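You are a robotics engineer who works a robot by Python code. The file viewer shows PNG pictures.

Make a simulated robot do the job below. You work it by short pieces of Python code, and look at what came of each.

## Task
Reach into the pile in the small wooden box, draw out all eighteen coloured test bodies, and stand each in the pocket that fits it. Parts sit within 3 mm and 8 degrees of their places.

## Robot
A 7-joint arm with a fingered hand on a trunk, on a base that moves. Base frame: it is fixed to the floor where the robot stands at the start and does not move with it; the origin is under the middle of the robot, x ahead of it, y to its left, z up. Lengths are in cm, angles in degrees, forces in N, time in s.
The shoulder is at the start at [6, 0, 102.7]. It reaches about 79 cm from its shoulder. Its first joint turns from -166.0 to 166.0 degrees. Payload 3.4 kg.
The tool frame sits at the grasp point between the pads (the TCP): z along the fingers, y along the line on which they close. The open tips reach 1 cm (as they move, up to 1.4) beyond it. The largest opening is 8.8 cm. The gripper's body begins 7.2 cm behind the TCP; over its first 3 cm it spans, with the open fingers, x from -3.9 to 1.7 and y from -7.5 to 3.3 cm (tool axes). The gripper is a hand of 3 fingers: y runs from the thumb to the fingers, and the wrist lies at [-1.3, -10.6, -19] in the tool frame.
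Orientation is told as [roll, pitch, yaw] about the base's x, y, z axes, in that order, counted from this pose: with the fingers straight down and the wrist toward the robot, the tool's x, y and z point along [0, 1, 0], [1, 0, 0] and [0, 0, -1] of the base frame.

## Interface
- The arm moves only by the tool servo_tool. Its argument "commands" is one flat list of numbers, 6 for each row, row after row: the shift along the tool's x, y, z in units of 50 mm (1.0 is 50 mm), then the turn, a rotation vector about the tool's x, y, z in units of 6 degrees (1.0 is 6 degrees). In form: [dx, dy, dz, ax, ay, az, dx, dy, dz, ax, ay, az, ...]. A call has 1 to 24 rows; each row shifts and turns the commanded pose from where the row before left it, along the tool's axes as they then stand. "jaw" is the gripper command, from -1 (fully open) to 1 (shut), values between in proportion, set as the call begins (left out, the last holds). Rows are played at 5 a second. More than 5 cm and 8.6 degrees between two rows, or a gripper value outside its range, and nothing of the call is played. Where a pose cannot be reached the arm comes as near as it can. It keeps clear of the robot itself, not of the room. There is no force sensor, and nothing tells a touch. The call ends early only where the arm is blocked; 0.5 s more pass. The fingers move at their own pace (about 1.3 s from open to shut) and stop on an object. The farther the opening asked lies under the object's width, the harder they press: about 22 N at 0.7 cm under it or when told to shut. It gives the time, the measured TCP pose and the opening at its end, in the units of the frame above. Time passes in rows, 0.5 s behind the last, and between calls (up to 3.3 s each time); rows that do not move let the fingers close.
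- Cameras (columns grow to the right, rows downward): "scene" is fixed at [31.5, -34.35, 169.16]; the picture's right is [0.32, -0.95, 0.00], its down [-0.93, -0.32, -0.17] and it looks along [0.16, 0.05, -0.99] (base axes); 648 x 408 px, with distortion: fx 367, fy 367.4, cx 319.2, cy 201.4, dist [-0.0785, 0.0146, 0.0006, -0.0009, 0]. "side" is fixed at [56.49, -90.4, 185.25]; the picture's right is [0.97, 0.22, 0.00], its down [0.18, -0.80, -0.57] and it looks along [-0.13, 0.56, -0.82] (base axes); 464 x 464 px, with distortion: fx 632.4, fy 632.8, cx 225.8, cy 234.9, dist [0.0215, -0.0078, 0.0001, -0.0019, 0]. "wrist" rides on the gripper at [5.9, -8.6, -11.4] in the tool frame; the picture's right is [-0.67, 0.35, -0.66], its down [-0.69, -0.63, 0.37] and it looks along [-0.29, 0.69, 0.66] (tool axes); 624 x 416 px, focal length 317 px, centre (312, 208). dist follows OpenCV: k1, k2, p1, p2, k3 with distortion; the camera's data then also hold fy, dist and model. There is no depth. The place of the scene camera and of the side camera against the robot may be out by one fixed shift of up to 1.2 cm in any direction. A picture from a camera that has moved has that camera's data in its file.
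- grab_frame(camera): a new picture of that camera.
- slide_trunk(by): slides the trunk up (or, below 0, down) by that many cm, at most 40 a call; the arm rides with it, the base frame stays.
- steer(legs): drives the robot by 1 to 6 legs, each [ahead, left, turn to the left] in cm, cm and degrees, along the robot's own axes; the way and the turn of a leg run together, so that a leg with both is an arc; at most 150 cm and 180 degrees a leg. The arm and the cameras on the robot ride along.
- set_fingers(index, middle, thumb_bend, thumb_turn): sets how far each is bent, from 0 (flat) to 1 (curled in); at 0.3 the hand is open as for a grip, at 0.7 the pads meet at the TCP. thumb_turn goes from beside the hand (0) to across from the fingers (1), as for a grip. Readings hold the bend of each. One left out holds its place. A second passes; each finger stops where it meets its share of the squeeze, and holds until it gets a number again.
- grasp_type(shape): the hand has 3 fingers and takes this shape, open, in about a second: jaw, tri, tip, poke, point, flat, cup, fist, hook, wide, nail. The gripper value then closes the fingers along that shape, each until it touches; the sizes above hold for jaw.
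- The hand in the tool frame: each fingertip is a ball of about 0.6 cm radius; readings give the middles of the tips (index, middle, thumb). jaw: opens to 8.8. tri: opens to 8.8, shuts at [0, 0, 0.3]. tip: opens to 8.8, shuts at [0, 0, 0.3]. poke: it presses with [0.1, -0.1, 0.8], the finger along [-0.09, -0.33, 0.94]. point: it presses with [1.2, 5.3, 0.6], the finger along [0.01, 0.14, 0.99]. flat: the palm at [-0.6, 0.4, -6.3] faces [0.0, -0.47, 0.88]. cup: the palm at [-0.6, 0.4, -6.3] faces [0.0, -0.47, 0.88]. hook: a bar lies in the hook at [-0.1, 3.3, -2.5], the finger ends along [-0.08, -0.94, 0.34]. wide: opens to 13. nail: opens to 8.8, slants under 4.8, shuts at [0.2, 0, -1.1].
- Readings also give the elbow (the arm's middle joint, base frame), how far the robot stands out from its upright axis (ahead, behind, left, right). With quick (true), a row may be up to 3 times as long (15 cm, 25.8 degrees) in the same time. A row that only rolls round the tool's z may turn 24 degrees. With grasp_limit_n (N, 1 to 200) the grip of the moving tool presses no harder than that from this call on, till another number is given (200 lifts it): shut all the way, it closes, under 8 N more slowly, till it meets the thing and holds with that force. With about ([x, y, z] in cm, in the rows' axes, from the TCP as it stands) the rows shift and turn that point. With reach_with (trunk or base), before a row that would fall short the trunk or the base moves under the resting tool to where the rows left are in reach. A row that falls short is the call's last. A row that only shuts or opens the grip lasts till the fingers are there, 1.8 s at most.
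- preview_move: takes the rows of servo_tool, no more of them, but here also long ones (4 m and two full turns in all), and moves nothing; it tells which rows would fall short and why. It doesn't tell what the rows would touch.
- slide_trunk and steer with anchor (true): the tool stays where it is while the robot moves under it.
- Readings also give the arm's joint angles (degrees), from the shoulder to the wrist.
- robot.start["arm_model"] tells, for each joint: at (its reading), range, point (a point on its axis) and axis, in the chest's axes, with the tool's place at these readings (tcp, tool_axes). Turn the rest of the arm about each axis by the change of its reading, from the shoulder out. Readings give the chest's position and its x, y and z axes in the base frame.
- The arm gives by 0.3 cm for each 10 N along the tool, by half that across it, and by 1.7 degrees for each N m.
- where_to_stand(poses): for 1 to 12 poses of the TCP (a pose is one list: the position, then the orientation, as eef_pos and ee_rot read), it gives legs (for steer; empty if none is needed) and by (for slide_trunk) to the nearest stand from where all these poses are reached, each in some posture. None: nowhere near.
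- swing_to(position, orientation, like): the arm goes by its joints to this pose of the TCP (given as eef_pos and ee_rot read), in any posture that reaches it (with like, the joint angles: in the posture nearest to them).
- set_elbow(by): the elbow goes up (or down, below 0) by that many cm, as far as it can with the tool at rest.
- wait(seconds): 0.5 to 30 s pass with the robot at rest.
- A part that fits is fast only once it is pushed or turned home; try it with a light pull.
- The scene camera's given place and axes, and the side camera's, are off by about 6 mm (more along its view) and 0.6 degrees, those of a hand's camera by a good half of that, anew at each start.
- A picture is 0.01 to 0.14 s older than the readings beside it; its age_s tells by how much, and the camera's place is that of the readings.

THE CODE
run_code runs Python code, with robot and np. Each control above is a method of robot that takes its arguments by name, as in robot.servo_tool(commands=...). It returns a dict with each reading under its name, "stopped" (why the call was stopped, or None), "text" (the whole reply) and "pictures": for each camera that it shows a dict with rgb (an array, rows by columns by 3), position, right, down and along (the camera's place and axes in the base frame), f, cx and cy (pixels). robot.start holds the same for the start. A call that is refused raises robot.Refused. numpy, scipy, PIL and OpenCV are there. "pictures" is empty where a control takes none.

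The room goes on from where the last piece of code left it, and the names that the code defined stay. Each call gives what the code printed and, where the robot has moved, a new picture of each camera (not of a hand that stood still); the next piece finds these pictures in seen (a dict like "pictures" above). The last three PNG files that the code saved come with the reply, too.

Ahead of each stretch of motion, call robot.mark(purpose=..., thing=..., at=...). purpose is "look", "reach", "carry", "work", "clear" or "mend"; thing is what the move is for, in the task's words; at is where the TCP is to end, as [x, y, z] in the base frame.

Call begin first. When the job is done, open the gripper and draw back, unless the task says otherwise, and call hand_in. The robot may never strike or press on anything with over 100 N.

Request:
begin()

```text
The code runs in /workdir/runs/start0.
time: 0.0
eef_pos: [24.2, -23.21, 105.92]
ee_rot: [0.0, -0.1, 0.0]
width: 8.77
shape: jaw
bend: [0.3, 0.3, 0.3, 0.97]
fingertips: [[0.5, 4.85, 0.26], [-0.88, 5.04, 0.26], [0.0, -4.94, 0.09]]
joint angles: [34.8, -23.1, -29.8, 122.0, 24.4, 63.1, -72.5]
elbow: [-1.23, 2.92, 127.62]
trunk travel left (down, up): [-50.0, 9.0]
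robot x, y, heading: [-0.03, 0.18, 0.1]
stands out: [30.6, 27.8, 28.0, 29.0]
chest position: [-0.03, 0.06, 102.63]
chest axes: [[1.0, 0.0, 0.0009], [0.0, 1.0, -0.0003], [-0.0009, 0.0003, 1.0]]
at 0 s; pictures: scene, wrist, side
```

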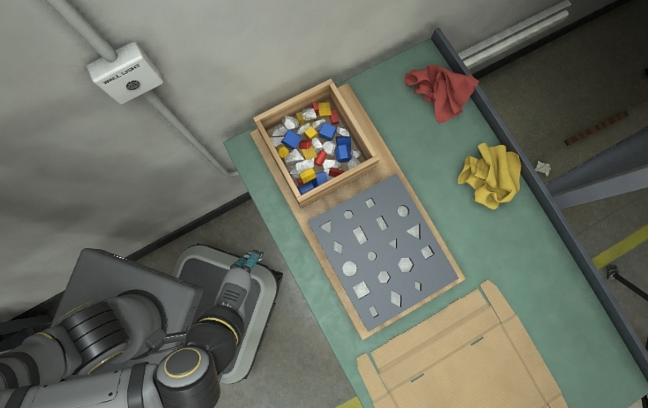

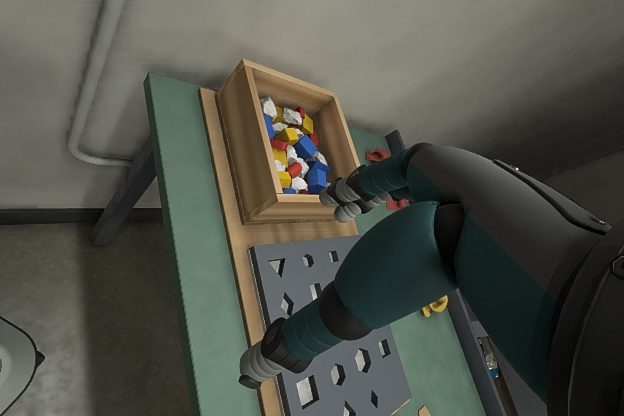

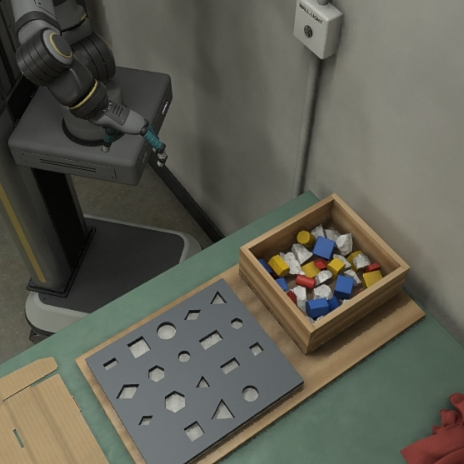

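```python
import numpy as np, cv2
from PIL import Image
S=robot.start
for k,v in S.items():
    if k not in('pictures','text'): print(k,v)
for c,p in S['pictures'].items():
    print(c,{k:v for k,v in p.items() if k!='rgb'},p['rgb'].shape)
def crop(img,x0,y0,x1,y1,s,name,interp=cv2.INTER_CUBIC):
    im=cv2.resize(np.ascontiguousarray(img[y0:y1,x0:x1]),None,fx=s,fy=s,interpolation=interp)
    Image.fromarray(im).save(name); return im
P0=S['pictures']
crop(P0['scene']['rgb'],230,60,490,350,4,'a.png')
crop(P0['side']['rgb'],60,180,440,464,3,'b.png')
crop(P0['wrist']['rgb'],180,40,460,416,3,'c.png')
```

```text
stopped None
time 0.0
eef_pos [24.2, -23.21, 105.92]
ee_rot [0.0, -0.1, 0.0]
width 8.77
shape jaw
bend [0.3, 0.3, 0.3, 0.97]
fingertips [[0.5, 4.85, 0.26], [-0.88, 5.04, 0.26], [0.0, -4.94, 0.09]]
joint angles [34.8, -23.1, -29.8, 122.0, 24.4, 63.1, -72.5]
elbow [-1.23, 2.92, 127.62]
trunk travel left (down, up) [-50.0, 9.0]
robot x, y, heading [-0.03, 0.18, 0.1]
stands out [30.6, 27.8, 28.0, 29.0]
chest position [-0.03, 0.06, 102.63]
chest axes [[1.0, 0.0, 0.0009], [0.0, 1.0, -0.0003], [-0.0009, 0.0003, 1.0]]
arm_model {'at': [34.79, -23.06, -29.83, 122.03, 24.37, 63.12, -72.5], 'range': [[-164.0, 164.0], [-84.0, 118.0], [-147.0, 147.0], [2.0, 147.0], [-164.0, 164.0], [-115.0, 115.0], [-172.0, 172.0]], 'point': [[6.08, -0.02, -15.32], [6.09, -0.03, 0.03], [3.59, 1.72, 7.22], [-0.99, 2.83, 25.16], [3.58, -6.55, 26.45], [13.84, -24.53, 22.22], [18.05, -24.53, 16.62]], 'axis': [[-0.0009, 0.0003, -1.0], [0.5706, 0.8212, -0.0003], [-0.3209, 0.2233, 0.9204], [0.871, 0.4513, 0.1942], [0.4855, -0.8509, -0.2005], [0.7626, 0.3001, 0.5731], [0.6008, -0.0001, -0.7994]], 'slides': [False, False, False, False, False, False, False], 'tcp': [24.41, -23.26, 3.22], 'tool_axes': [[0.0005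, 1.0, 0.0003], [1.0, -0.0005, -0.0013], [-0.0013, 0.0003, -1.0]]}
scene {'position': array([ 31.5 , -34.35, 169.16]), 'right': array([ 0.3223, -0.9466,  0.    ]), 'down': array([-0.9331, -0.3177, -0.1684]), 'along': array([ 0.1594,  0.0543, -0.9857]), 'f': 367.0, 'cx': 319.2, 'cy': 201.4, 'fy': 367.4, 'dist': array([-0.0785,  0.0146,  0.0006, -0.0009,  0.    ]), 'model': 'radial', 'age_s': 0.094} (408, 648, 3)
wrist {'position': array([ 15.54, -17.22, 117.21]), 'right': array([ 0.347 , -0.6693,  0.657 ]), 'down': array([-0.6294, -0.6855, -0.3659]), 'along': array([ 0.6953, -0.2866, -0.6591]), 'f': 317.4, 'cx': 312.0, 'cy': 208.0, 'age_s': 0.107} (416, 624, 3)
side {'position': array([ 56.49, -90.4 , 185.25]), 'right': array([0.9745, 0.2243, 0.    ]), 'down': array([ 0.1842, -0.8001, -0.5709]), 'along': array([-0.128 ,  0.5563, -0.8211]), 'f': 632.4, 'cx': 225.8, 'cy': 234.9, 'fy': 632.8, 'dist': array([ 0.0215, -0.0078,  0.0001, -0.0019,  0.    ]), 'model': 'radial', 'age_s': 0.094} (464, 464, 3)
at 0 s; pictures: a.png, b.png, c.png
```

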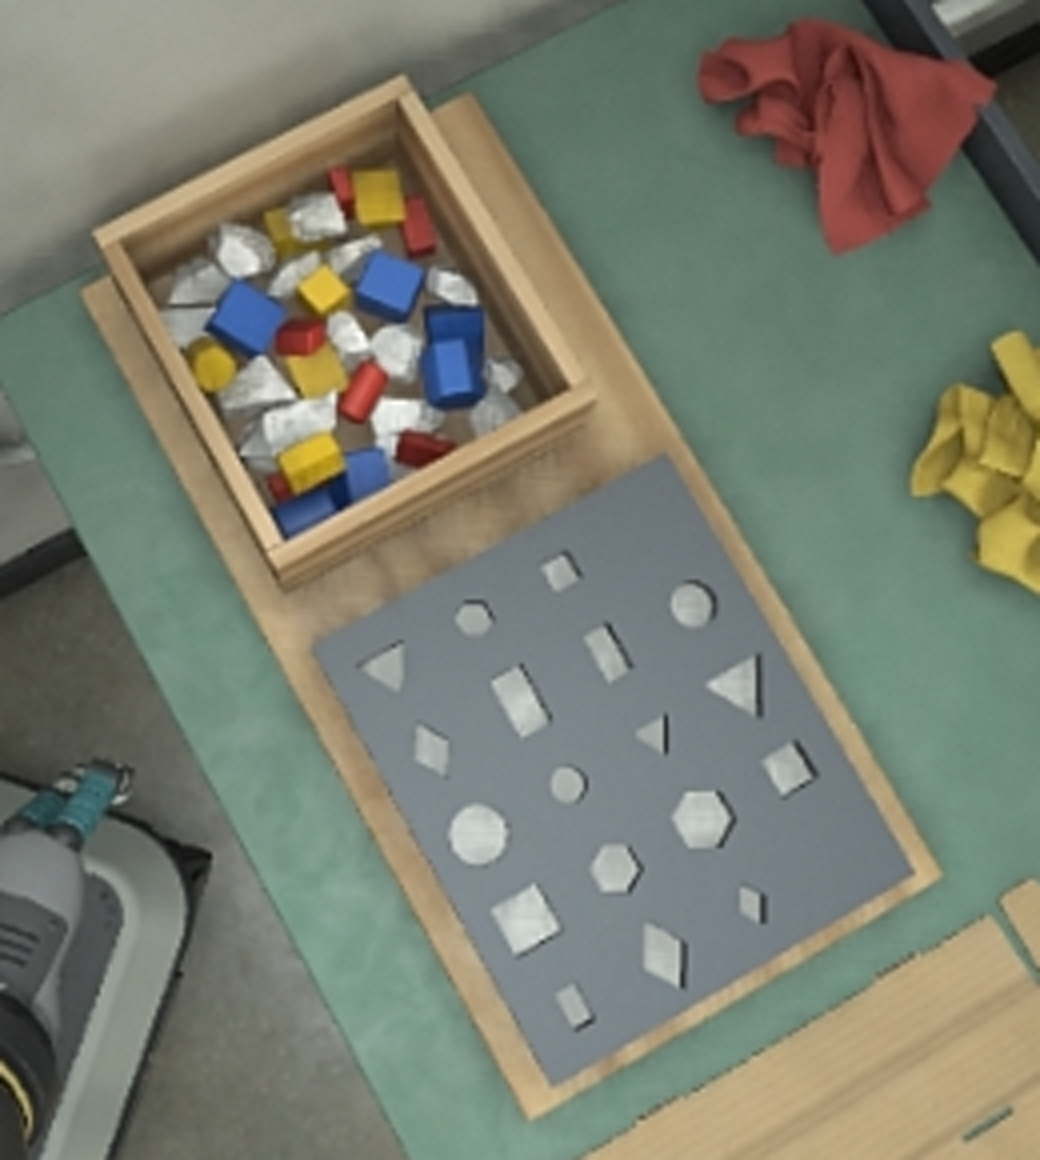

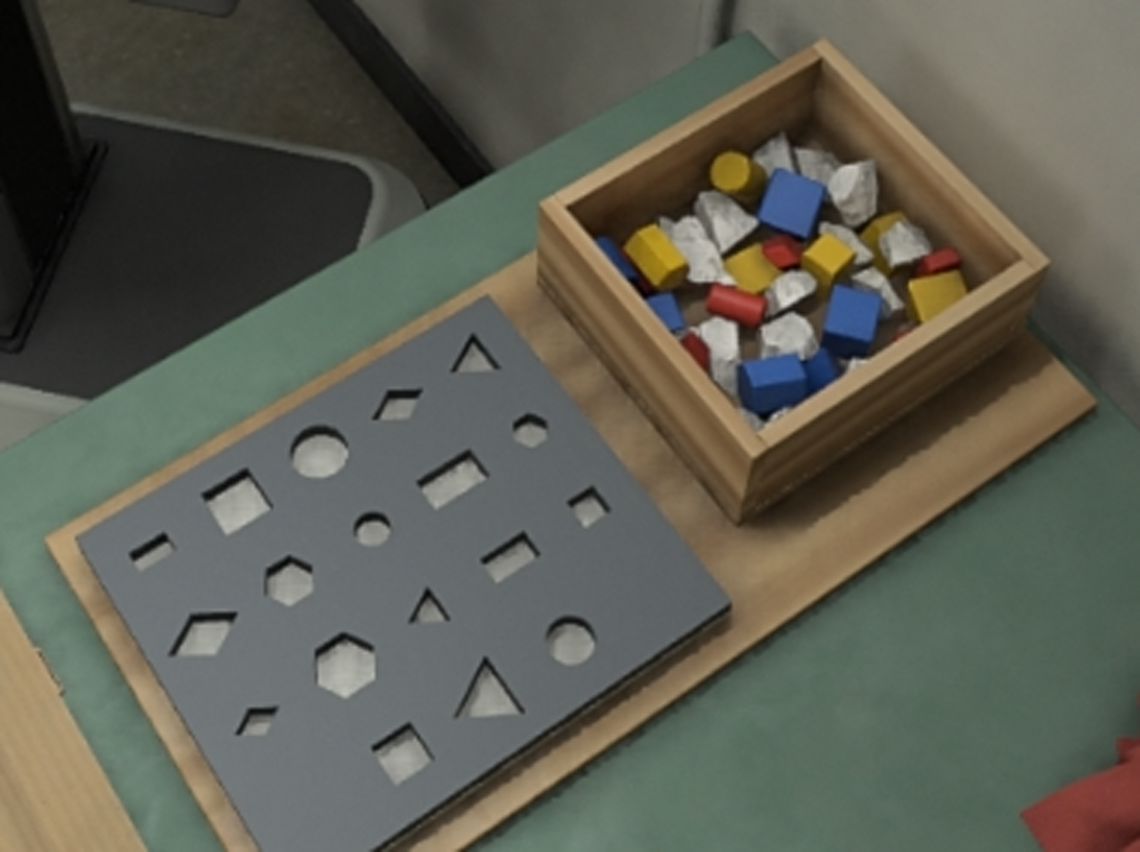

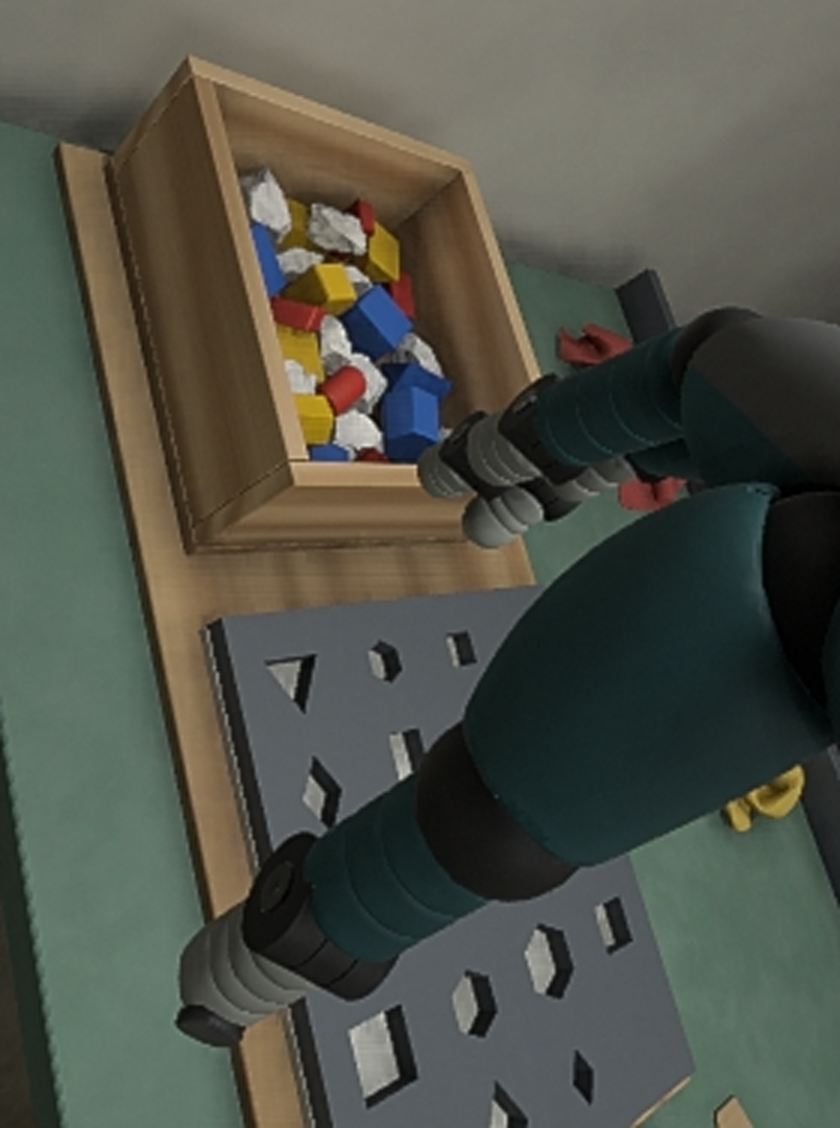

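```python
from scipy.spatial.transform import Rotation as Rot
from scipy.optimize import least_squares, minimize
np.set_printoptions(precision=2,suppress=True,linewidth=160)
class Cam:
    def __init__(s,p):
        s.p=np.array(p['position'],float)
        R=np.array([p['right'],p['down'],p['along']],float)
        u,_,vt=np.linalg.svd(R); s.R=u@vt
        s.K=np.array([[p['f'],0,p['cx']],[0,p.get('fy',p['f']),p['cy']],[0,0,1.]])
        s.d=np.array(p.get('dist',np.zeros(5)),float); s.rgb=p.get('rgb')
    def proj(s,X):
        X=np.asarray(X,float); sh=X.shape[:-1]
        c=(X.reshape(-1,3)-s.p)@s.R.T
        x=c[:,0]/c[:,2]; y=c[:,1]/c[:,2]; r2=x*x+y*y; k1,k2,p1,p2,k3=s.d
        f=1+k1*r2+k2*r2*r2+k3*r2**3
        xd=x*f+2*p1*x*y+p2*(r2+2*x*x); yd=y*f+p1*(r2+2*y*y)+2*p2*x*y
        return np.stack([s.K[0,0]*xd+s.K[0,2],s.K[1,1]*yd+s.K[1,2]],-1).reshape(*sh,2)
    def ray(s,uv):
        uv=np.asarray(uv,float); sh=uv.shape[:-1]
        n=cv2.undistortPoints(uv.reshape(-1,1,2),s.K,s.d).reshape(-1,2)
        d=np.c_[n,np.ones(len(n))]@s.R
        return (d/np.linalg.norm(d,axis=1,keepdims=True)).reshape(*sh,3)
    def onz(s,uv,z):
        d=s.ray(uv); t=(z-s.p[2])/d[...,2]
        return s.p+d*t[...,None]
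def tri(obs):
    A=np.zeros((3,3));b=np.zeros(3)
    for c,uv in obs:
        d=c.ray(uv); M=np.eye(3)-np.outer(d,d); A+=M; b+=M@c.p
    X=np.linalg.solve(A,b)
    return X,[np.round(c.proj(X)-np.array(uv),1) for c,uv in obs]
C0={k:Cam(v) for k,v in P0.items()}
def ua(x,y): return (230+(x+.5)/4-.5,60+(y+.5)/4-.5)
def ub(x,y): return (60+(x+.5)/3-.5,180+(y+.5)/3-.5)
def uc(x,y): return (180+(x+.5)/3-.5,40+(y+.5)/3-.5)
pts={'plate_near_box_L':(ua(314,648),ub(487,295),uc(219,618)),
'plate_box_R':(ua(667,453),ub(731,604),None),
'plate_far_L':(ua(553,1087),ub(79,539),None),
'plate_far_R':(ua(915,872),None,uc(692,1073)),
'box1':(ua(95,236),ub(822,39),uc(189,56)),
'box2':(ua(402,74),ub(1048,261),uc(468,160)),
'box3':(ua(594,392),ub(754,457),None),
'box4':(ua(279,571),ub(539,205),uc(297,485)),
'board1':(ua(81,291),None,uc(60,143)),
'board2':(ua(472,93),ub(1096,403),None),
'board4':(ua(533,1119),ub(47,539),None),
'table':(ua(-10,318),ub(748,30),None),
}
for k,v in pts.items():
    o=[(C0[c],u) for c,u in zip(('scene','side','wrist'),v) if u is not None]
    print(k,*tri(o))
```

```text
plate_near_box_L [ 41.05 -28.44  78.91] [array([ 0.9, -2.4]), array([-2.1, -0.7]), array([-1.2,  1.2])]
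plate_box_R [ 60.02 -45.56  77.84] [array([-0.2, -1.3]), array([-1.8,  0.6])]
plate_far_L [ 20.67 -50.36  78.06] [array([-0.2, -2.7]), array([-3.5,  0.2])]
plate_far_R [ 39.17 -67.3   79.86] [array([-0.1, -0.3]), array([0.1, 0.4])]
box1 [59.37 -8.52 86.65] [array([ 1.1, -2.3]), array([-1.7, -1.4]), array([-1.2,  2.1])]
box2 [ 75.12 -22.75  86.83] [array([ 1.7, -1.9]), array([-1.6, -1.8]), array([-1.4,  1.3])]
box3 [ 59.77 -39.49  85.27] [array([-0.1, -0.9]), array([-1.2,  0.4])]
box4 [ 43.8  -25.71  86.55] [array([ 1.4, -2.3]), array([-2.1, -1.1]), array([-1.6,  1.1])]
board1 [57.7  -6.28 78.12] [array([-0., -0.]), array([0. , 0.1])]
board2 [ 81.04 -25.76  75.4 ] [array([-0.2, -1.2]), array([-1.6,  0.8])]
board4 [ 18.22 -50.11  76.3 ] [array([-0.1, -2.4]), array([-3.2,  0.1])]
table [54.63 -0.52 76.13] [array([-0.1, -0.2]), array([-0.3,  0.1])]
at 0 s; pictures: none, as the robot has not moved
```

```python
import time,os
print(os.cpu_count())
crop(P0['scene']['rgb'],60,20,320,408,3,'a.png')
crop(P0['side']['rgb'],0,0,360,260,3,'b.png')
crop(P0['wrist']['rgb'],200,100,624,416,3,'c.png')
print(C0['scene'].onz(np.array([[130,260],[250,199],[480,72]]),0))
print(C0['wrist'].onz(np.array([[0,224],[160,223]]),0))
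print(C0['side'].onz(np.array([[152,168],[205,240]]),0))
print(tri([(C0['scene'],(133,86)),(C0['side'],(309,32))]))
print([m for m in dir(robot) if not m.startswith('_')])
```

```text
2
[[  4.42  49.3    0.  ]
 [ 49.48   6.07   0.  ]
 [148.93 -81.33   0.  ]]
[[ 44.1   12.61   0.  ]
 [ 74.6  -17.04  -0.  ]]
[[-7.08 59.28  0.  ]
 [20.91 31.32  0.  ]]
(array([ 49.61,   5.58, 112.26]), [array([-0.5, -1.4]), array([-1.1,  0.9])])
['Refused', 'start']
at 0 s; pictures: a.png, b.png, c.png
```

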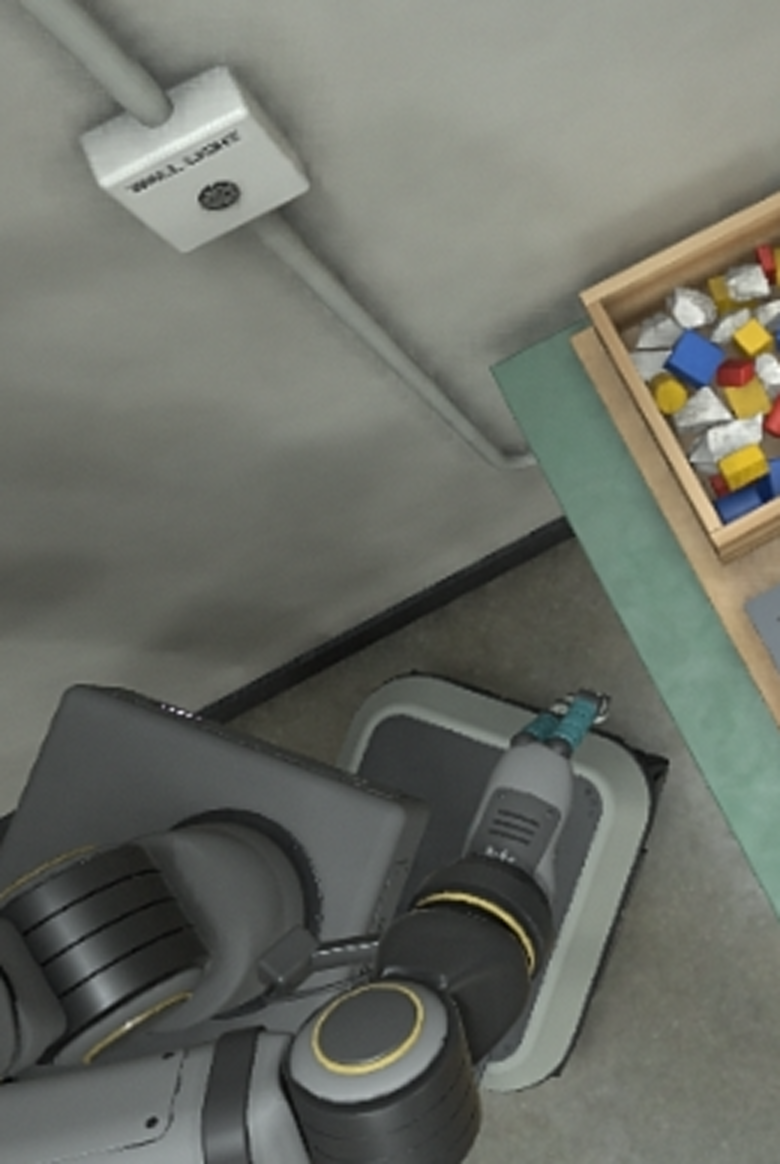

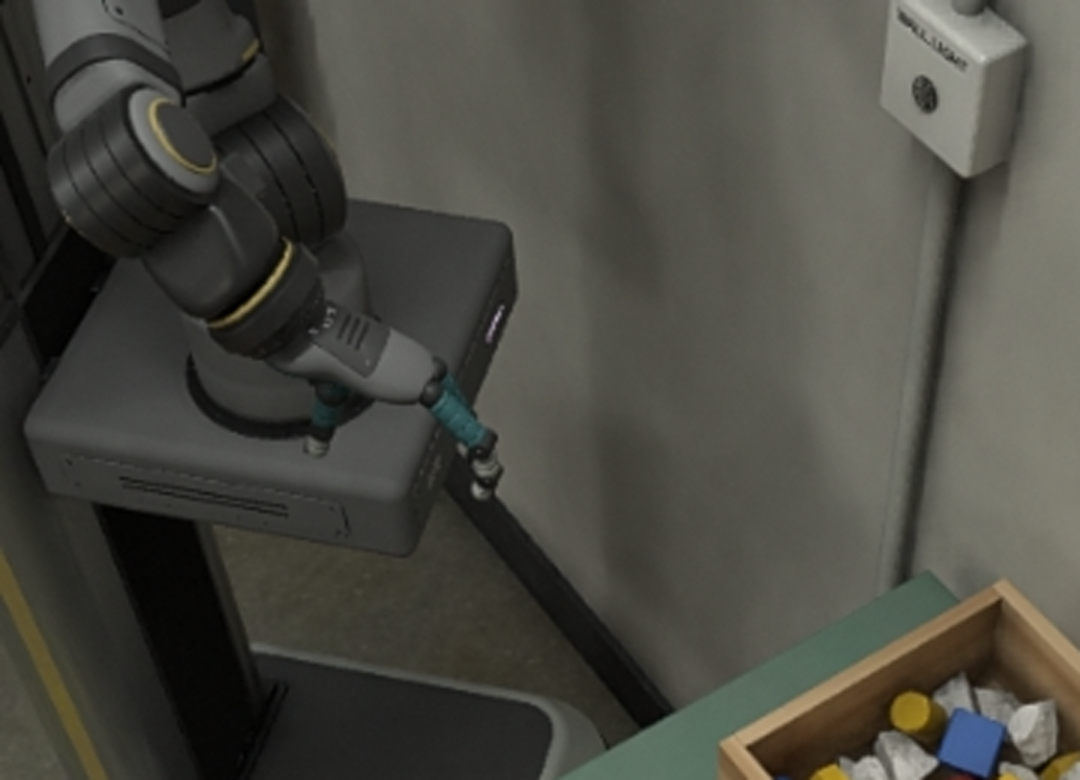

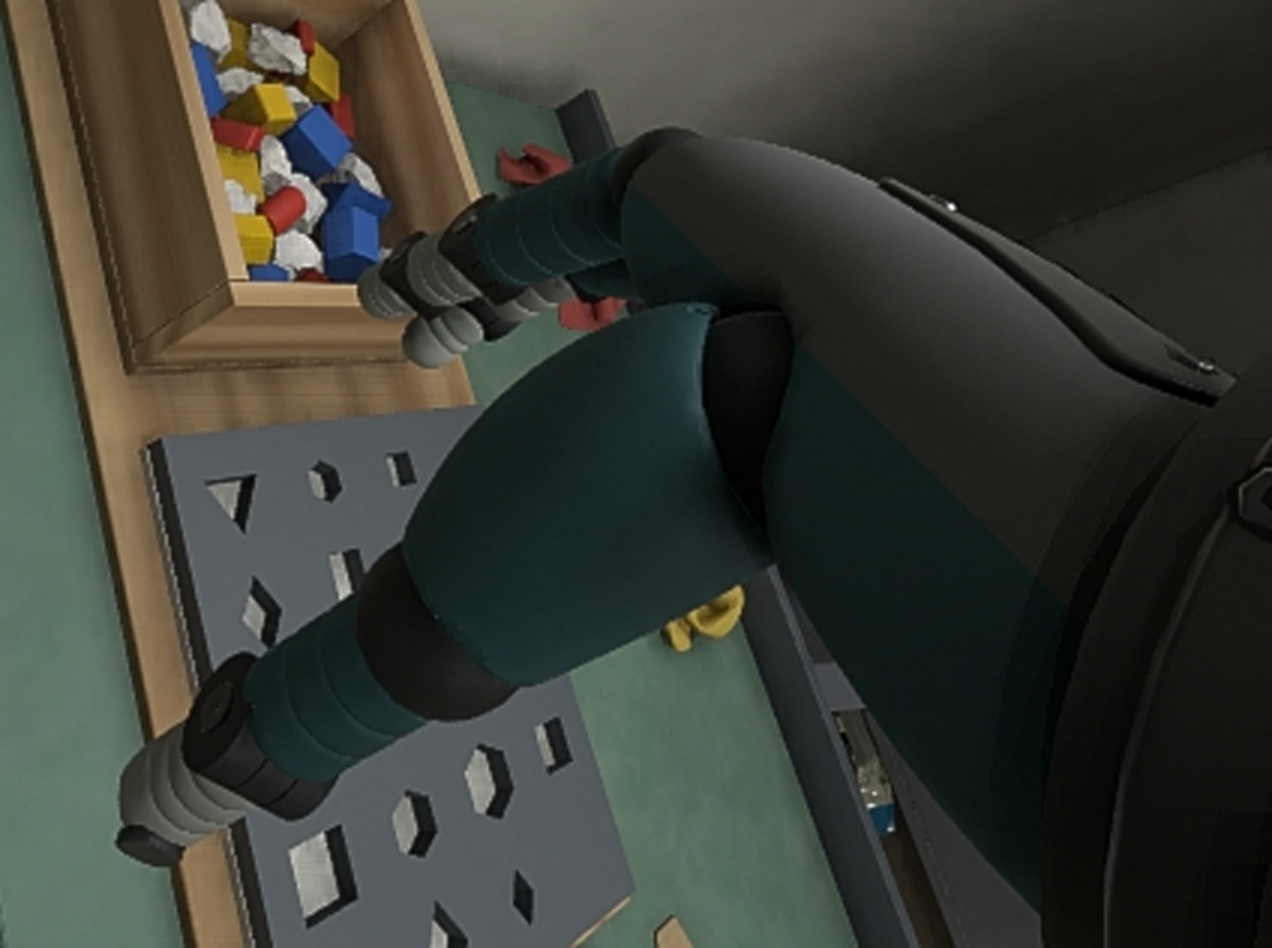

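```python
print(tri([(C0['scene'],(199,287)),(C0['side'],(169,75))]))
X=tri([(C0['scene'],(199,287)),(C0['side'],(169,75))])[0]
print(C0['side'].onz(np.array([[133,164],[9,142],[169,75]]),X[2]))
print(C0['scene'].onz(np.array([[84,249],[199,287]]),X[2]))
for z in (76,78,80): print(z,C0['side'].onz(np.array([[137,184],[172,100]]),z))
R0=np.array([[0,1,0],[1,0,0],[0,0,-1.]]).T
def rpy2R(r): return Rot.from_euler('xyz',r,degrees=True).as_matrix()@R0
def R2rpy(R): return Rot.from_matrix(R@R0.T).as_euler('xyz',degrees=True)
AM=S['arm_model']; Q0=np.array(AM['at']); QR=np.array(AM['range']); JP=np.array(AM['point']); JA=np.array(AM['axis']); JA/=np.linalg.norm(JA,axis=1,keepdims=True)
TCP0=np.array(AM['tcp']); TR0=np.array(AM['tool_axes']).T
def rodr(a,t):
    K=np.array([[0,-a[2],a[1]],[a[2],0,-a[0]],[-a[1],a[0],0]]); return np.eye(3)+np.sin(t)*K+(1-np.cos(t))*K@K
def fk(q):
    R=np.eye(3);t=np.zeros(3);ps=[];ax=[]
    for i in range(7):
        ps.append(R@JP[i]+t); ax.append(R@JA[i])
        Ri=rodr(JA[i],np.radians(q[i]-Q0[i])); t=t+R@(JP[i]-Ri@JP[i]); R=R@Ri
    return R@TCP0+t,R@TR0,np.array(ps),np.array(ax)
print(fk(np.zeros(7)))
p,R,ps,ax=fk(Q0); print((ps-p)@R, ax@R)
print(np.linalg.norm(ps[3]-ps[1]),np.linalg.norm(ps[5]-ps[3]))
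```

```text
(array([ 27.13, -19.14, 119.25]), [array([  3.6, -29.1]), array([-25.3,  -0.9])])
[[ 31.09 -36.96 119.25]
 [ 12.87 -36.99 119.25]
 [ 30.98 -18.45 119.25]]
[[ 22.68  -2.77 119.25]
 [ 23.36 -20.09 119.25]]
76 [[17.1  -7.37 76.  ]
 [17.46 20.11 76.  ]]
78 [[17.82 -8.89 78.  ]
 [18.17 18.09 78.  ]]
80 [[ 18.55 -10.41  80.  ]
 [ 18.89  16.07  80.  ]]
(array([ 9.13,  1.22, 78.68]), array([[ 0. , -0.8,  0.6],
       [ 1. , -0. , -0. ],
       [ 0. ,  0.6,  0.8]]), array([[  6.08,  -0.02, -15.32],
       [  6.09,  -0.03,   0.03],
       [  6.1 ,  -0.02,   7.84],
       [  9.54,  -0.03,  26.07],
       [  6.13,  -0.04,  36.01],
       [  6.14,  -0.04,  57.14],
       [  6.15,  -0.04,  64.15]]), array([[-0.,  0., -1.],
       [ 0.,  1.,  0.],
       [ 0., -0.,  1.],
       [-0.,  1.,  0.],
       [ 0., -0.,  1.],
       [-0.,  1.,  0.],
       [ 0., -0.,  1.]]))
[[ 23.23 -18.32  18.57]
 [ 23.22 -18.33   3.22]
 [ 24.97 -20.84  -3.97]
 [ 26.08 -25.44 -21.9 ]
 [ 16.71 -20.87 -23.2 ]
 [ -1.27 -10.59 -18.99]
 [ -1.27  -6.38 -13.39]] [[-0.    0.    1.  ]
 [ 0.82  0.57 -0.  ]
 [ 0.22 -0.32 -0.92]
 [ 0.45  0.87 -0.2 ]
 [-0.85  0.49  0.2 ]
 [ 0.3   0.76 -0.57]
 [-0.    0.6   0.8 ]]
26.264479815903456 31.25927222441367
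at 0 s; pictures: none, as the robot has not moved
```

```python
print(C0['side'].onz(np.array([[133,164],[9,142],[169,75]]),87.3))
print(C0['scene'].onz(np.array([[84,249],[199,287]]),87.3))
for z in (15,25,30):
    print(z,C0['scene'].onz(np.array([[198,244],[282,274],[235,383],[176,262]]),z), C0['side'].onz(np.array([[200,245],[185,235],[27,310],[88,217]]),z))
U=np.array([0.685,0.7285,0]);V=np.array([0.7285,-0.685,0])
WR=np.array([-1.27,-10.59,-18.99]); FA=np.array([0,0.6,0.8])
def wrap(a): return (a+180)%360-180
def ik_all(p,R,nsw=36):
    # p,R in chest frame ; analytic S-R-S with elbow offset
    Sh=JP[1]; W=p+R@WR; d=np.linalg.norm(W-Sh); L1,L2=26.264,31.259
    if d>L1+L2-0.3: return np.zeros((0,7)),np.zeros((0,3))
    a1=np.arctan2(3.44,26.04); a2=np.arctan2(3.41,31.07)
    g=np.arccos(np.clip((d*d-L1*L1-L2*L2)/(2*L1*L2),-1,1)); q4=g+a1+a2
    _,Rz_,ps,ax=FKZ
    E0=ps[3]-Sh; R4=rodr(np.array([0,1.,0]),q4); W0=E0+R4@(ps[5]-ps[3])
    n=(W-Sh)/d; n0=W0/np.linalg.norm(W0)
    Ra=Rot.align_vectors([n],[n0])[0].as_matrix()
    sw=np.linspace(0,2*np.pi,nsw,endpoint=False)
    Rs=Rot.from_rotvec(sw[:,None]*n).as_matrix()@Ra
    e=Rot.from_matrix(Rs).as_euler('ZYZ',degrees=True)
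    Rw=np.transpose(Rs@R4,(0,2,1))@R@Rz_.T
    w=Rot.from_matrix(Rw).as_euler('ZYZ',degrees=True)
    El=Sh+Rs@E0; out=[];els=[]
    for s1 in (0,1):
        for s2 in (0,1):
            ee=e if not s1 else np.c_[e[:,0]+180,-e[:,1],e[:,2]+180]
            ww=w if not s2 else np.c_[w[:,0]+180,-w[:,1],w[:,2]+180]
            q=wrap(np.c_[-ee[:,0],ee[:,1],ee[:,2],np.full(nsw,np.degrees(q4)),ww])
            ok=((q>=QR[:,0])&(q<=QR[:,1])).all(1)
            out.append(q[ok]);els.append(El[ok])
    return np.vstack(out),np.vstack(els)
FKZ=fk(np.zeros(7))
import warnings; warnings.filterwarnings('ignore')
qs,el=ik_all(TCP0,TR0,360); i=np.argmin(np.abs(qs-Q0).sum(1)); print(qs[i],el[i])
def toolR(yaw,tilt=0,lean=0):
    return rpy2R([0,0,yaw])@Rot.from_euler('x',lean,degrees=True).as_matrix()@Rot.from_euler('y',tilt,degrees=True).as_matrix()
def score(u0,v0,h,zc):
    c=u0*U+v0*V+[0,0,zc]; Rc=Rot.from_euler('z',h,degrees=True).as_matrix()
    res=[]
    for (u,v) in [(17,52),(31,52),(17,67),(31,67),(3,52),(3,72),(-18,52),(-18,72)]:
        p=u*U+v*V+[0,0,79.5]; n=0;m=0
        for yaw in range(-180,180,30):
            for t in(-45,0,45):
                R=toolR(yaw,t); qs,el=ik_all(Rc.T@(p-c),Rc.T@R,18)
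                if len(qs):
                    el=el@Rc.T+c
                    ok=(el[:,2]>100)&(el@U<30)&(np.abs(qs[:,5])<108)&(qs[:,3]<142)&(qs[:,3]>30)
                    n+=ok.any()
                m+=1
        res.append(n/m)
    return np.array(res)
for u0,v0,h,zc in [(0,0,0,102.7),(0,10,-43,102.7),(0,15,-43,102.7),(0,20,-43,102.7),(0,20,-43,110),(3,20,-43,110),(0,25,-43,110),(3,15,-43,110)]:
    r=score(u0,v0,h,zc);print(u0,v0,h,zc,r,r.mean())
```

```text
[[ 18.79 -11.1   87.3 ]
 [ -8.24 -11.15  87.3 ]
 [ 18.63  16.38  87.3 ]]
[[ 17.03  17.44  87.3 ]
 [ 18.15 -10.96  87.3 ]]
15 [[ 22.76  16.62  15.  ]
 [ 22.67 -21.11  15.  ]
 [-24.29 -17.71  15.  ]
 [ 12.68  22.72  15.  ]] [[ 22.69  19.2   15.  ]
 [ 16.92  21.92  15.  ]
 [-22.32 -15.39  15.  ]
 [-16.5   21.73  15.  ]]
25 [[ 23.32  13.32  25.  ]
 [ 23.25 -21.97  25.  ]
 [-20.67 -18.79  25.  ]
 [ 13.9   19.02  25.  ]] [[ 24.67  12.76  25.  ]
 [ 19.25  15.32  25.  ]
 [-17.69 -19.8   25.  ]
 [-12.21  15.14  25.  ]]
30 [[ 23.61  11.66  30.  ]
 [ 23.53 -22.4   30.  ]
 [-18.86 -19.33  30.  ]
 [ 14.51  17.17  30.  ]] [[ 25.66   9.54  30.  ]
 [ 20.41  12.02  30.  ]
 [-15.37 -22.    30.  ]
 [-10.07  11.85  30.  ]]
[ 34.55 -23.14 -29.94 122.03  24.26  63.11 -72.33] [-1.05  2.79 25.15]
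0 0 0 102.7 [0.64 0.5  0.31 0.14 0.67 0.17 0.58 0.11] 0.38888888888888884
0 10 -43 102.7 [0.78 0.69 0.53 0.39 0.81 0.47 0.81 0.42] 0.6111111111111112
0 15 -43 102.7 [0.81 0.78 0.64 0.47 0.69 0.61 0.83 0.53] 0.670138888888889
0 20 -43 102.7 [0.72 0.86 0.81 0.58 0.64 0.75 0.75 0.64] 0.71875
0 20 -43 110 [0.83 0.81 0.81 0.53 0.69 0.69 0.81 0.58] 0.71875
3 20 -43 110 [0.78 0.89 0.81 0.58 0.72 0.69 0.89 0.58] 0.7430555555555556
0 25 -43 110 [0.69 0.92 0.83 0.64 0.64 0.83 0.78 0.75] 0.7604166666666667
3 15 -43 110 [0.92 0.83 0.61 0.47 0.83 0.56 0.92 0.47] 0.7013888888888888
at 0 s; pictures: none, as the robot has not moved
```

```python
import pickle
VIEWS=[]; LAST={}
def log(r,tag=''):
    global LAST
    LAST=r
    if r.get('stopped'): print('STOPPED:',r['stopped'])
    return r
def snap(tag,cams=('wrist','scene','side'),r=None):
    r=r or LAST; pics={}
    for c in cams:
        g=robot.grab_frame(camera=c); pics[c]=g['pictures'][c]
    v=dict(tag=tag,pics=pics,pos=np.array(r['eef_pos']),rot=np.array(r['ee_rot']),tips=np.array(r['fingertips']),width=r['width'],q=np.array(r['joint angles']),bend=r['bend'],shape=r['shape'],chest=np.array(r['chest position']),chestR=np.array(r['chest axes']).T)
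    VIEWS.append(v); pickle.dump(v,open('view%03d.pkl'%(len(VIEWS)-1),'wb')); return len(VIEWS)-1
def show(r=None):
    r=r or LAST
    print({k:r[k] for k in('time','eef_pos','ee_rot','width','bend','fingertips','joint angles','elbow','chest position') if k in r})
robot.mark(purpose='reach',thing='pile in the small wooden box',at=[15.6,-43.7,105.9])
r=log(robot.steer(legs=[[16.9,-4.55,-43]]))
print(r['text'])
g=robot.grab_frame(camera='wrist'); print(g.keys()); print(g['text'])
snap('stand')
```

```text
time: 2.4
eef_pos: [16.89, -43.51, 106.0]
ee_rot: [0.0, -0.1, -41.7]
width: 8.77
shape: jaw
bend: [0.3, 0.3, 0.3, 0.97]
fingertips: [[0.5, 4.85, 0.26], [-0.88, 5.04, 0.26], [0.0, -4.94, 0.09]]
joint angles: [34.8, -23.1, -29.8, 122.0, 24.4, 63.1, -72.5]
elbow: [15.48, -7.22, 127.88]
trunk travel left (down, up): [-50.0, 9.0]
robot x, y, heading: [14.29, -9.98, -41.4]
stands out: [30.6, 27.9, 27.0, 29.0]
chest position: [14.16, -9.98, 102.55]
chest axes: [[0.7469, -0.6649, 0.0012], [0.6649, 0.7469, -0.0004], [-0.0006, 0.0011, 1.0]]
dict_keys(['stopped', 'text', 'taken', 'pictures'])
taken
at 2 s; pictures: scene, wrist, side
```

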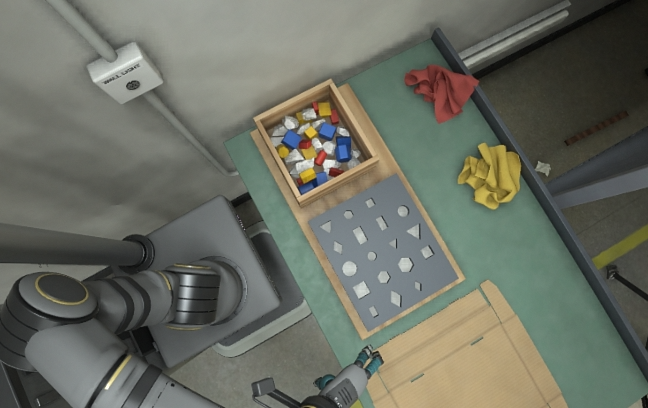

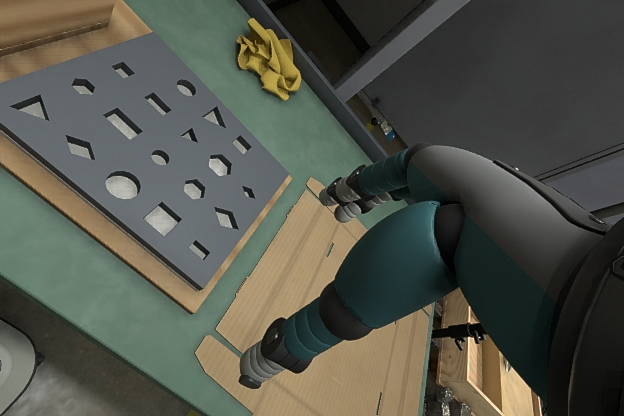

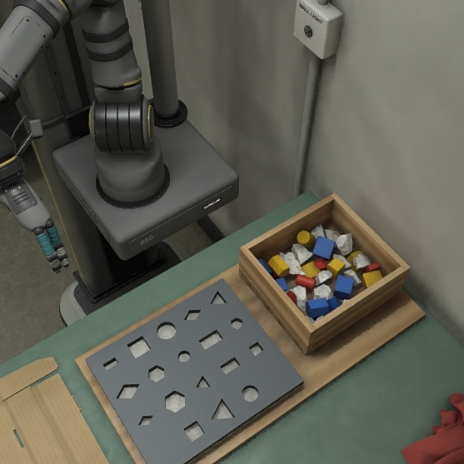

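```python
from scipy.spatial.transform import Slerp
def B(u,v,z): return u*U+v*V+np.array([0,0,z])
def uvz(p): p=np.asarray(p); return np.stack([p@U,p@V,p[...,2]],-1)
def cur(): return np.array(LAST['eef_pos']),rpy2R(LAST['ee_rot'])
def ang(Ra,Rb): return np.degrees(np.linalg.norm(Rot.from_matrix(Ra.T@Rb).as_rotvec()))
def dense(wps,blend=2.0):
    # wps: list of (p,R[,speed cm/row]) ; returns dense samples with time cost (rows)
    Ps=[];Rs=[];sp=[]
    for a,b in zip(wps[:-1],wps[1:]):
        v=b[2] if len(b)>2 else 4.2
        T=max(np.linalg.norm(b[0]-a[0])/v,ang(a[1],b[1])/7.8,1e-3)
        n=max(2,int(np.ceil(T*20)))
        s=np.arange(1,n+1)/n
        Ps.append(a[0]+s[:,None]*(b[0]-a[0])); Rs.append(Slerp([0,1],Rot.from_matrix([a[1],b[1]]))(s).as_quat())
    P=np.vstack([wps[0][0][None]]+Ps);Q=np.vstack([Rot.from_matrix(wps[0][1]).as_quat()[None]]+Rs)
    for i in range(1,len(Q)):
        if Q[i]@Q[i-1]<0: Q[i]*=-1
    k=int(blend*10)  # moving average rounds corners and eases both ends
    if k>1:
        ker=np.ones(k)/k
        f=lambda A: np.stack([np.convolve(np.r_[[A[0,j]]*(k-1),A[:,j],[A[-1,j]]*(k-1)],ker,'valid') for j in range(A.shape[1])],1)
        P=f(P);Q=f(Q)
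    n=int(np.ceil((len(P)-1)/20)); idx=np.round(np.linspace(0,len(P)-1,n+1)).astype(int)
    return P[idx],Rot.from_quat(Q[idx]).as_matrix()
def torows(P,R):
    rows=[]
    for i in range(1,len(P)):
        rows.append(np.r_[R[i-1].T@(P[i]-P[i-1])/5,np.degrees(Rot.from_matrix(R[i-1].T@R[i]).as_rotvec())/6])
    return np.array(rows)
def go(wps,blend=2.0,preview=False,start=None,**kw):
    P,R=dense([start or cur()]+list(wps),blend); rows=torows(P,R)
    if preview:
        if len(rows)>24:
            idx=np.round(np.linspace(0,len(P)-1,25)).astype(int); rows=torows(P[idx],R[idx])
        return robot.preview_move(commands=[float(x) for x in rows.ravel()])['text']
    nc=int(np.ceil(len(rows)/24))
    for ch in np.array_split(rows,nc):
        r=log(robot.servo_tool(commands=[float(x) for x in ch.ravel()],**kw))
        if r['stopped']: print(r['text']); break
    p,Rr=cur(); print('rows',len(rows),'uvz',uvz(p),'err',p-wps[-1][0],'deg %.2f'%ang(Rr,wps[-1][1]),'w',r['width'],'q',r['joint angles'])
    return r
pw=VIEWS[0]['pics']['wrist']; p,R=cur(); c=Cam(pw)
CAMP=R.T@(c.p-p); CAMR=c.R@R; print(CAMP,CAMR, {k:v for k,v in pw.items() if k!='rgb'})
def simcam(p,R): 
    Rc=CAMR@R.T; return Cam(dict(position=p+R@CAMP,right=Rc[0],down=Rc[1],along=Rc[2],f=317.4,cx=312,cy=208))
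pk=C0['scene'].onz(np.array([ua(*x) for x in [(386,665),(474,617),(561,571),(693,604),(608,653),(521,701),(432,749),(740,685),(656,734),(568,783),(478,833),(789,768),(703,818),(615,868),(526,918),(752,904),(664,955),(575,1006)]]),78)
print(uvz(pk))
bx=np.array([B(u,v,79) for u in (14,23,32) for v in (51,60,69)])
print(uvz(np.array([[59.37,-8.52,86.65],[75.12,-22.75,86.83],[59.77,-39.49,85.27],[43.8,-25.71,86.55]])))
cands=[(B(-19,58,88),toolR(-43)),(B(-4,67,87),toolR(20)),(B(22,68,93),toolR(20)),(B(19,59,92),toolR(-43))]
ims=[]
for p,R in cands:
    im=pw['rgb'].copy()//2; c=simcam(p,R)
    for q in c.proj(pk): cv2.circle(im,tuple(np.clip(q,-999,999).astype(int).tolist()),5,(255,255,0),-1)
    for q in c.proj(bx): cv2.circle(im,tuple(np.clip(q,-999,999).astype(int).tolist()),5,(255,0,0),-1)
    ims.append(im); print(uvz(c.p))
Image.fromarray(np.vstack([np.hstack(ims[:2]),np.hstack(ims[2:])])).save('a.png')
print(go(cands,preview=True))
```

```text
[  5.75  -8.62 -11.31] [[-0.67  0.35 -0.66]
 [-0.69 -0.63  0.36]
 [-0.29  0.69  0.66]] {'position': array([ 14.26, -33.47, 117.29]), 'right': array([-0.18, -0.73,  0.66]), 'down': array([-0.93, -0.09, -0.36]), 'along': array([ 0.33, -0.68, -0.66]), 'f': 317.4, 'cx': 312.0, 'cy': 208.0, 'age_s': 0.094}
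[[  4.04  52.4   78.  ]
 [  4.11  58.7   78.  ]
 [  4.09  64.96  78.  ]
 [ -1.66  71.31  78.  ]
 [ -1.82  65.02  78.  ]
 [ -1.88  58.76  78.  ]
 [ -1.88  52.46  78.  ]
 [ -7.48  71.36  78.  ]
 [ -7.63  65.18  78.  ]
 [ -7.67  58.88  78.  ]
 [ -7.72  52.52  78.  ]
 [-13.39  71.48  78.  ]
 [-13.49  65.2   78.  ]
 [-13.54  58.91  78.  ]
 [-13.58  52.65  78.  ]
 [-19.45  65.28  78.  ]
 [-19.51  59.    78.  ]
 [-19.57  52.75  78.  ]]
[[34.46 49.09 86.65]
 [34.88 70.31 86.83]
 [12.17 70.59 85.27]
 [11.27 49.52 86.55]]
[-13.29  49.35  99.31]
[-9.11 57.98 98.31]
[ 16.89  58.98 104.31]
[ 24.71  50.35 103.31]
every row is in reach
fingertips at the last pose, as now bent (base frame): [[59.9, -29.7, 91.7], [59.0, -30.8, 91.6], [52.3, -23.3, 91.8]]
at 2 s; pictures: scene, wrist, side, a.png
```

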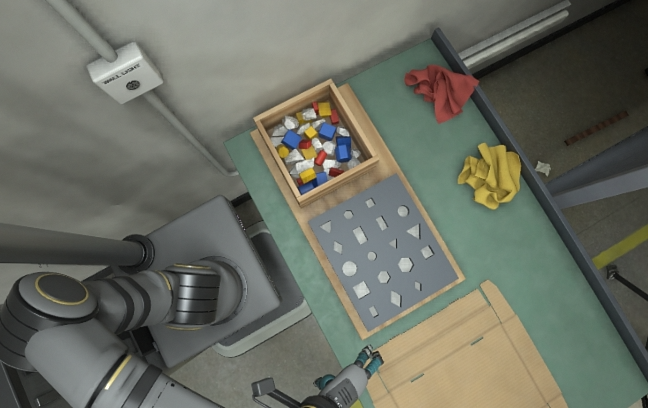

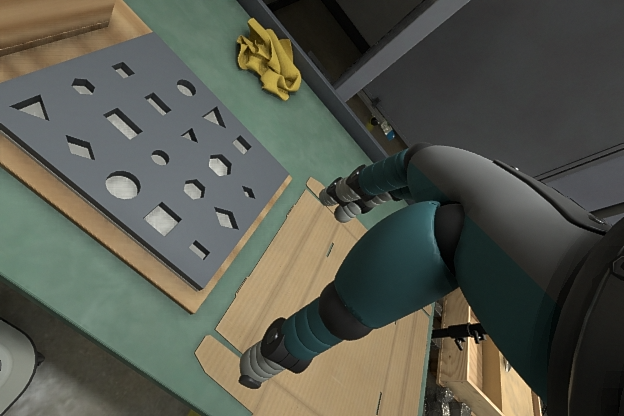

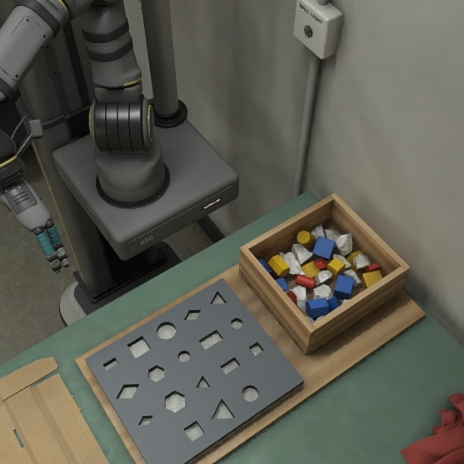

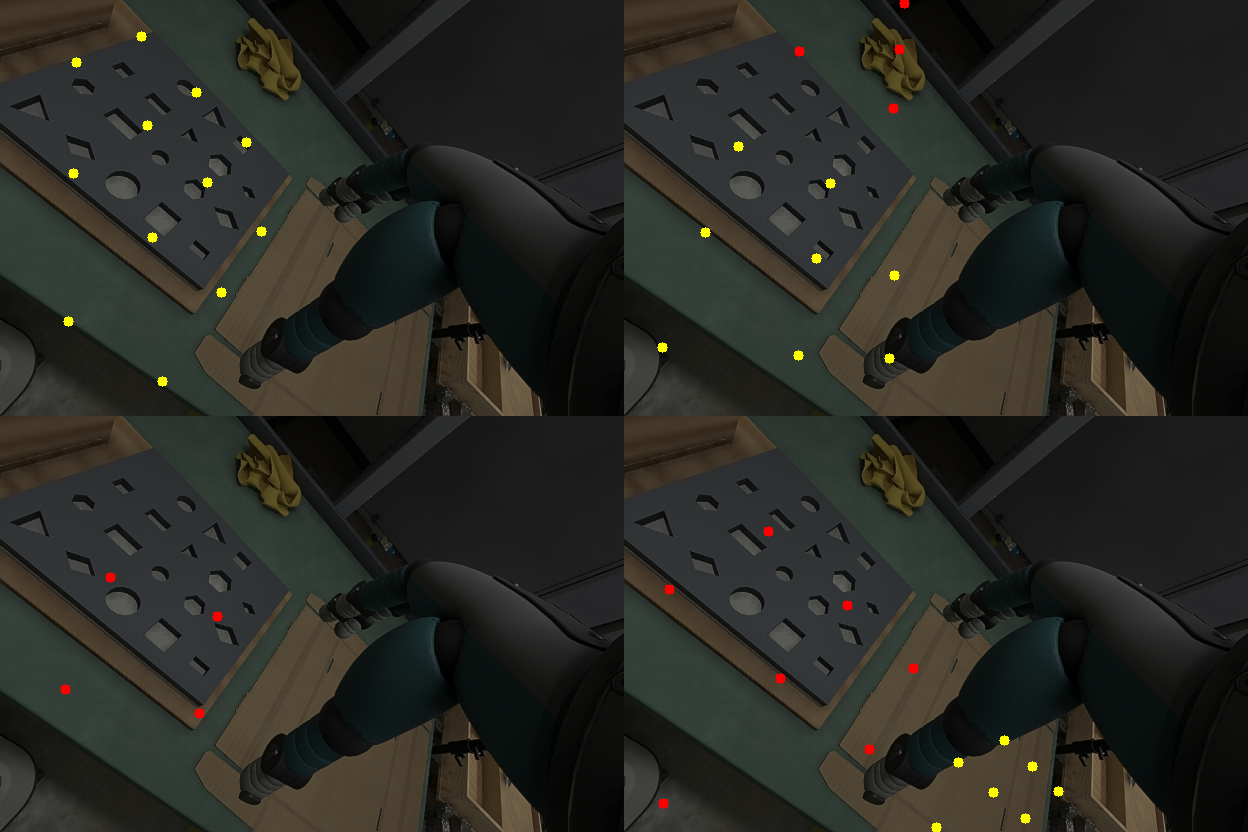

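```python
robot.mark(purpose='look',thing='pockets and pile',at=B(17,64,93).tolist())
go([(B(-19,58,89),toolR(-43))]); snap('look1')
go([(B(-5,63,89),toolR(-5))]); snap('look2')
go([(B(4,63.5,92),toolR(8)),(B(17,64,93),toolR(20))]); snap('look3')
for i,n in zip((1,2,3),'abc'): crop(VIEWS[i]['pics']['wrist']['rgb'],0,0,420,416,3,n+'.png')
for v in VIEWS:
    c=Cam(v['pics']['wrist']); R=rpy2R(v['rot']); print(R.T@(c.p-v['pos']), np.round(c.R@R,4).ravel()*100)
```

```text
rows 7 uvz [-19.08  58.05  88.91] err [-0.02 -0.1  -0.09] deg 0.24 w 8.76 q [22.5, 13.6, -23.9, 122.2, 64.5, 33.4, -95.4]
rows 6 uvz [-4.87 63.11 89.04] err [0.17 0.02 0.04] deg 0.32 w 8.76 q [14.2, 16.6, -13.1, 116.7, 57.2, 44.0, -104.7]
rows 7 uvz [16.91 64.19 93.  ] err [ 0.08 -0.19  0.  ] deg 0.24 w 8.76 q [-4.5, 15.2, 0.4, 109.8, 47.0, 43.2, -88.7]
[  5.75  -8.62 -11.31] [-66.84  35.   -65.63 -68.65 -62.98  36.34 -28.61  69.35  66.12]
[  5.89  -8.61 -11.33] [-66.82  34.74 -65.78 -68.67 -62.81  36.59 -28.61  69.63  65.83]
[  5.91  -8.51 -11.31] [-67.15  34.91 -65.36 -68.41 -63.1   36.58 -28.47  69.28  66.26]
[  5.88  -8.79 -11.25] [-66.86  34.91 -65.66 -68.75 -62.68  36.67 -28.36  69.66  65.9 ]
at 9 s; pictures: scene, wrist, side, a.png, b.png, c.png
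```

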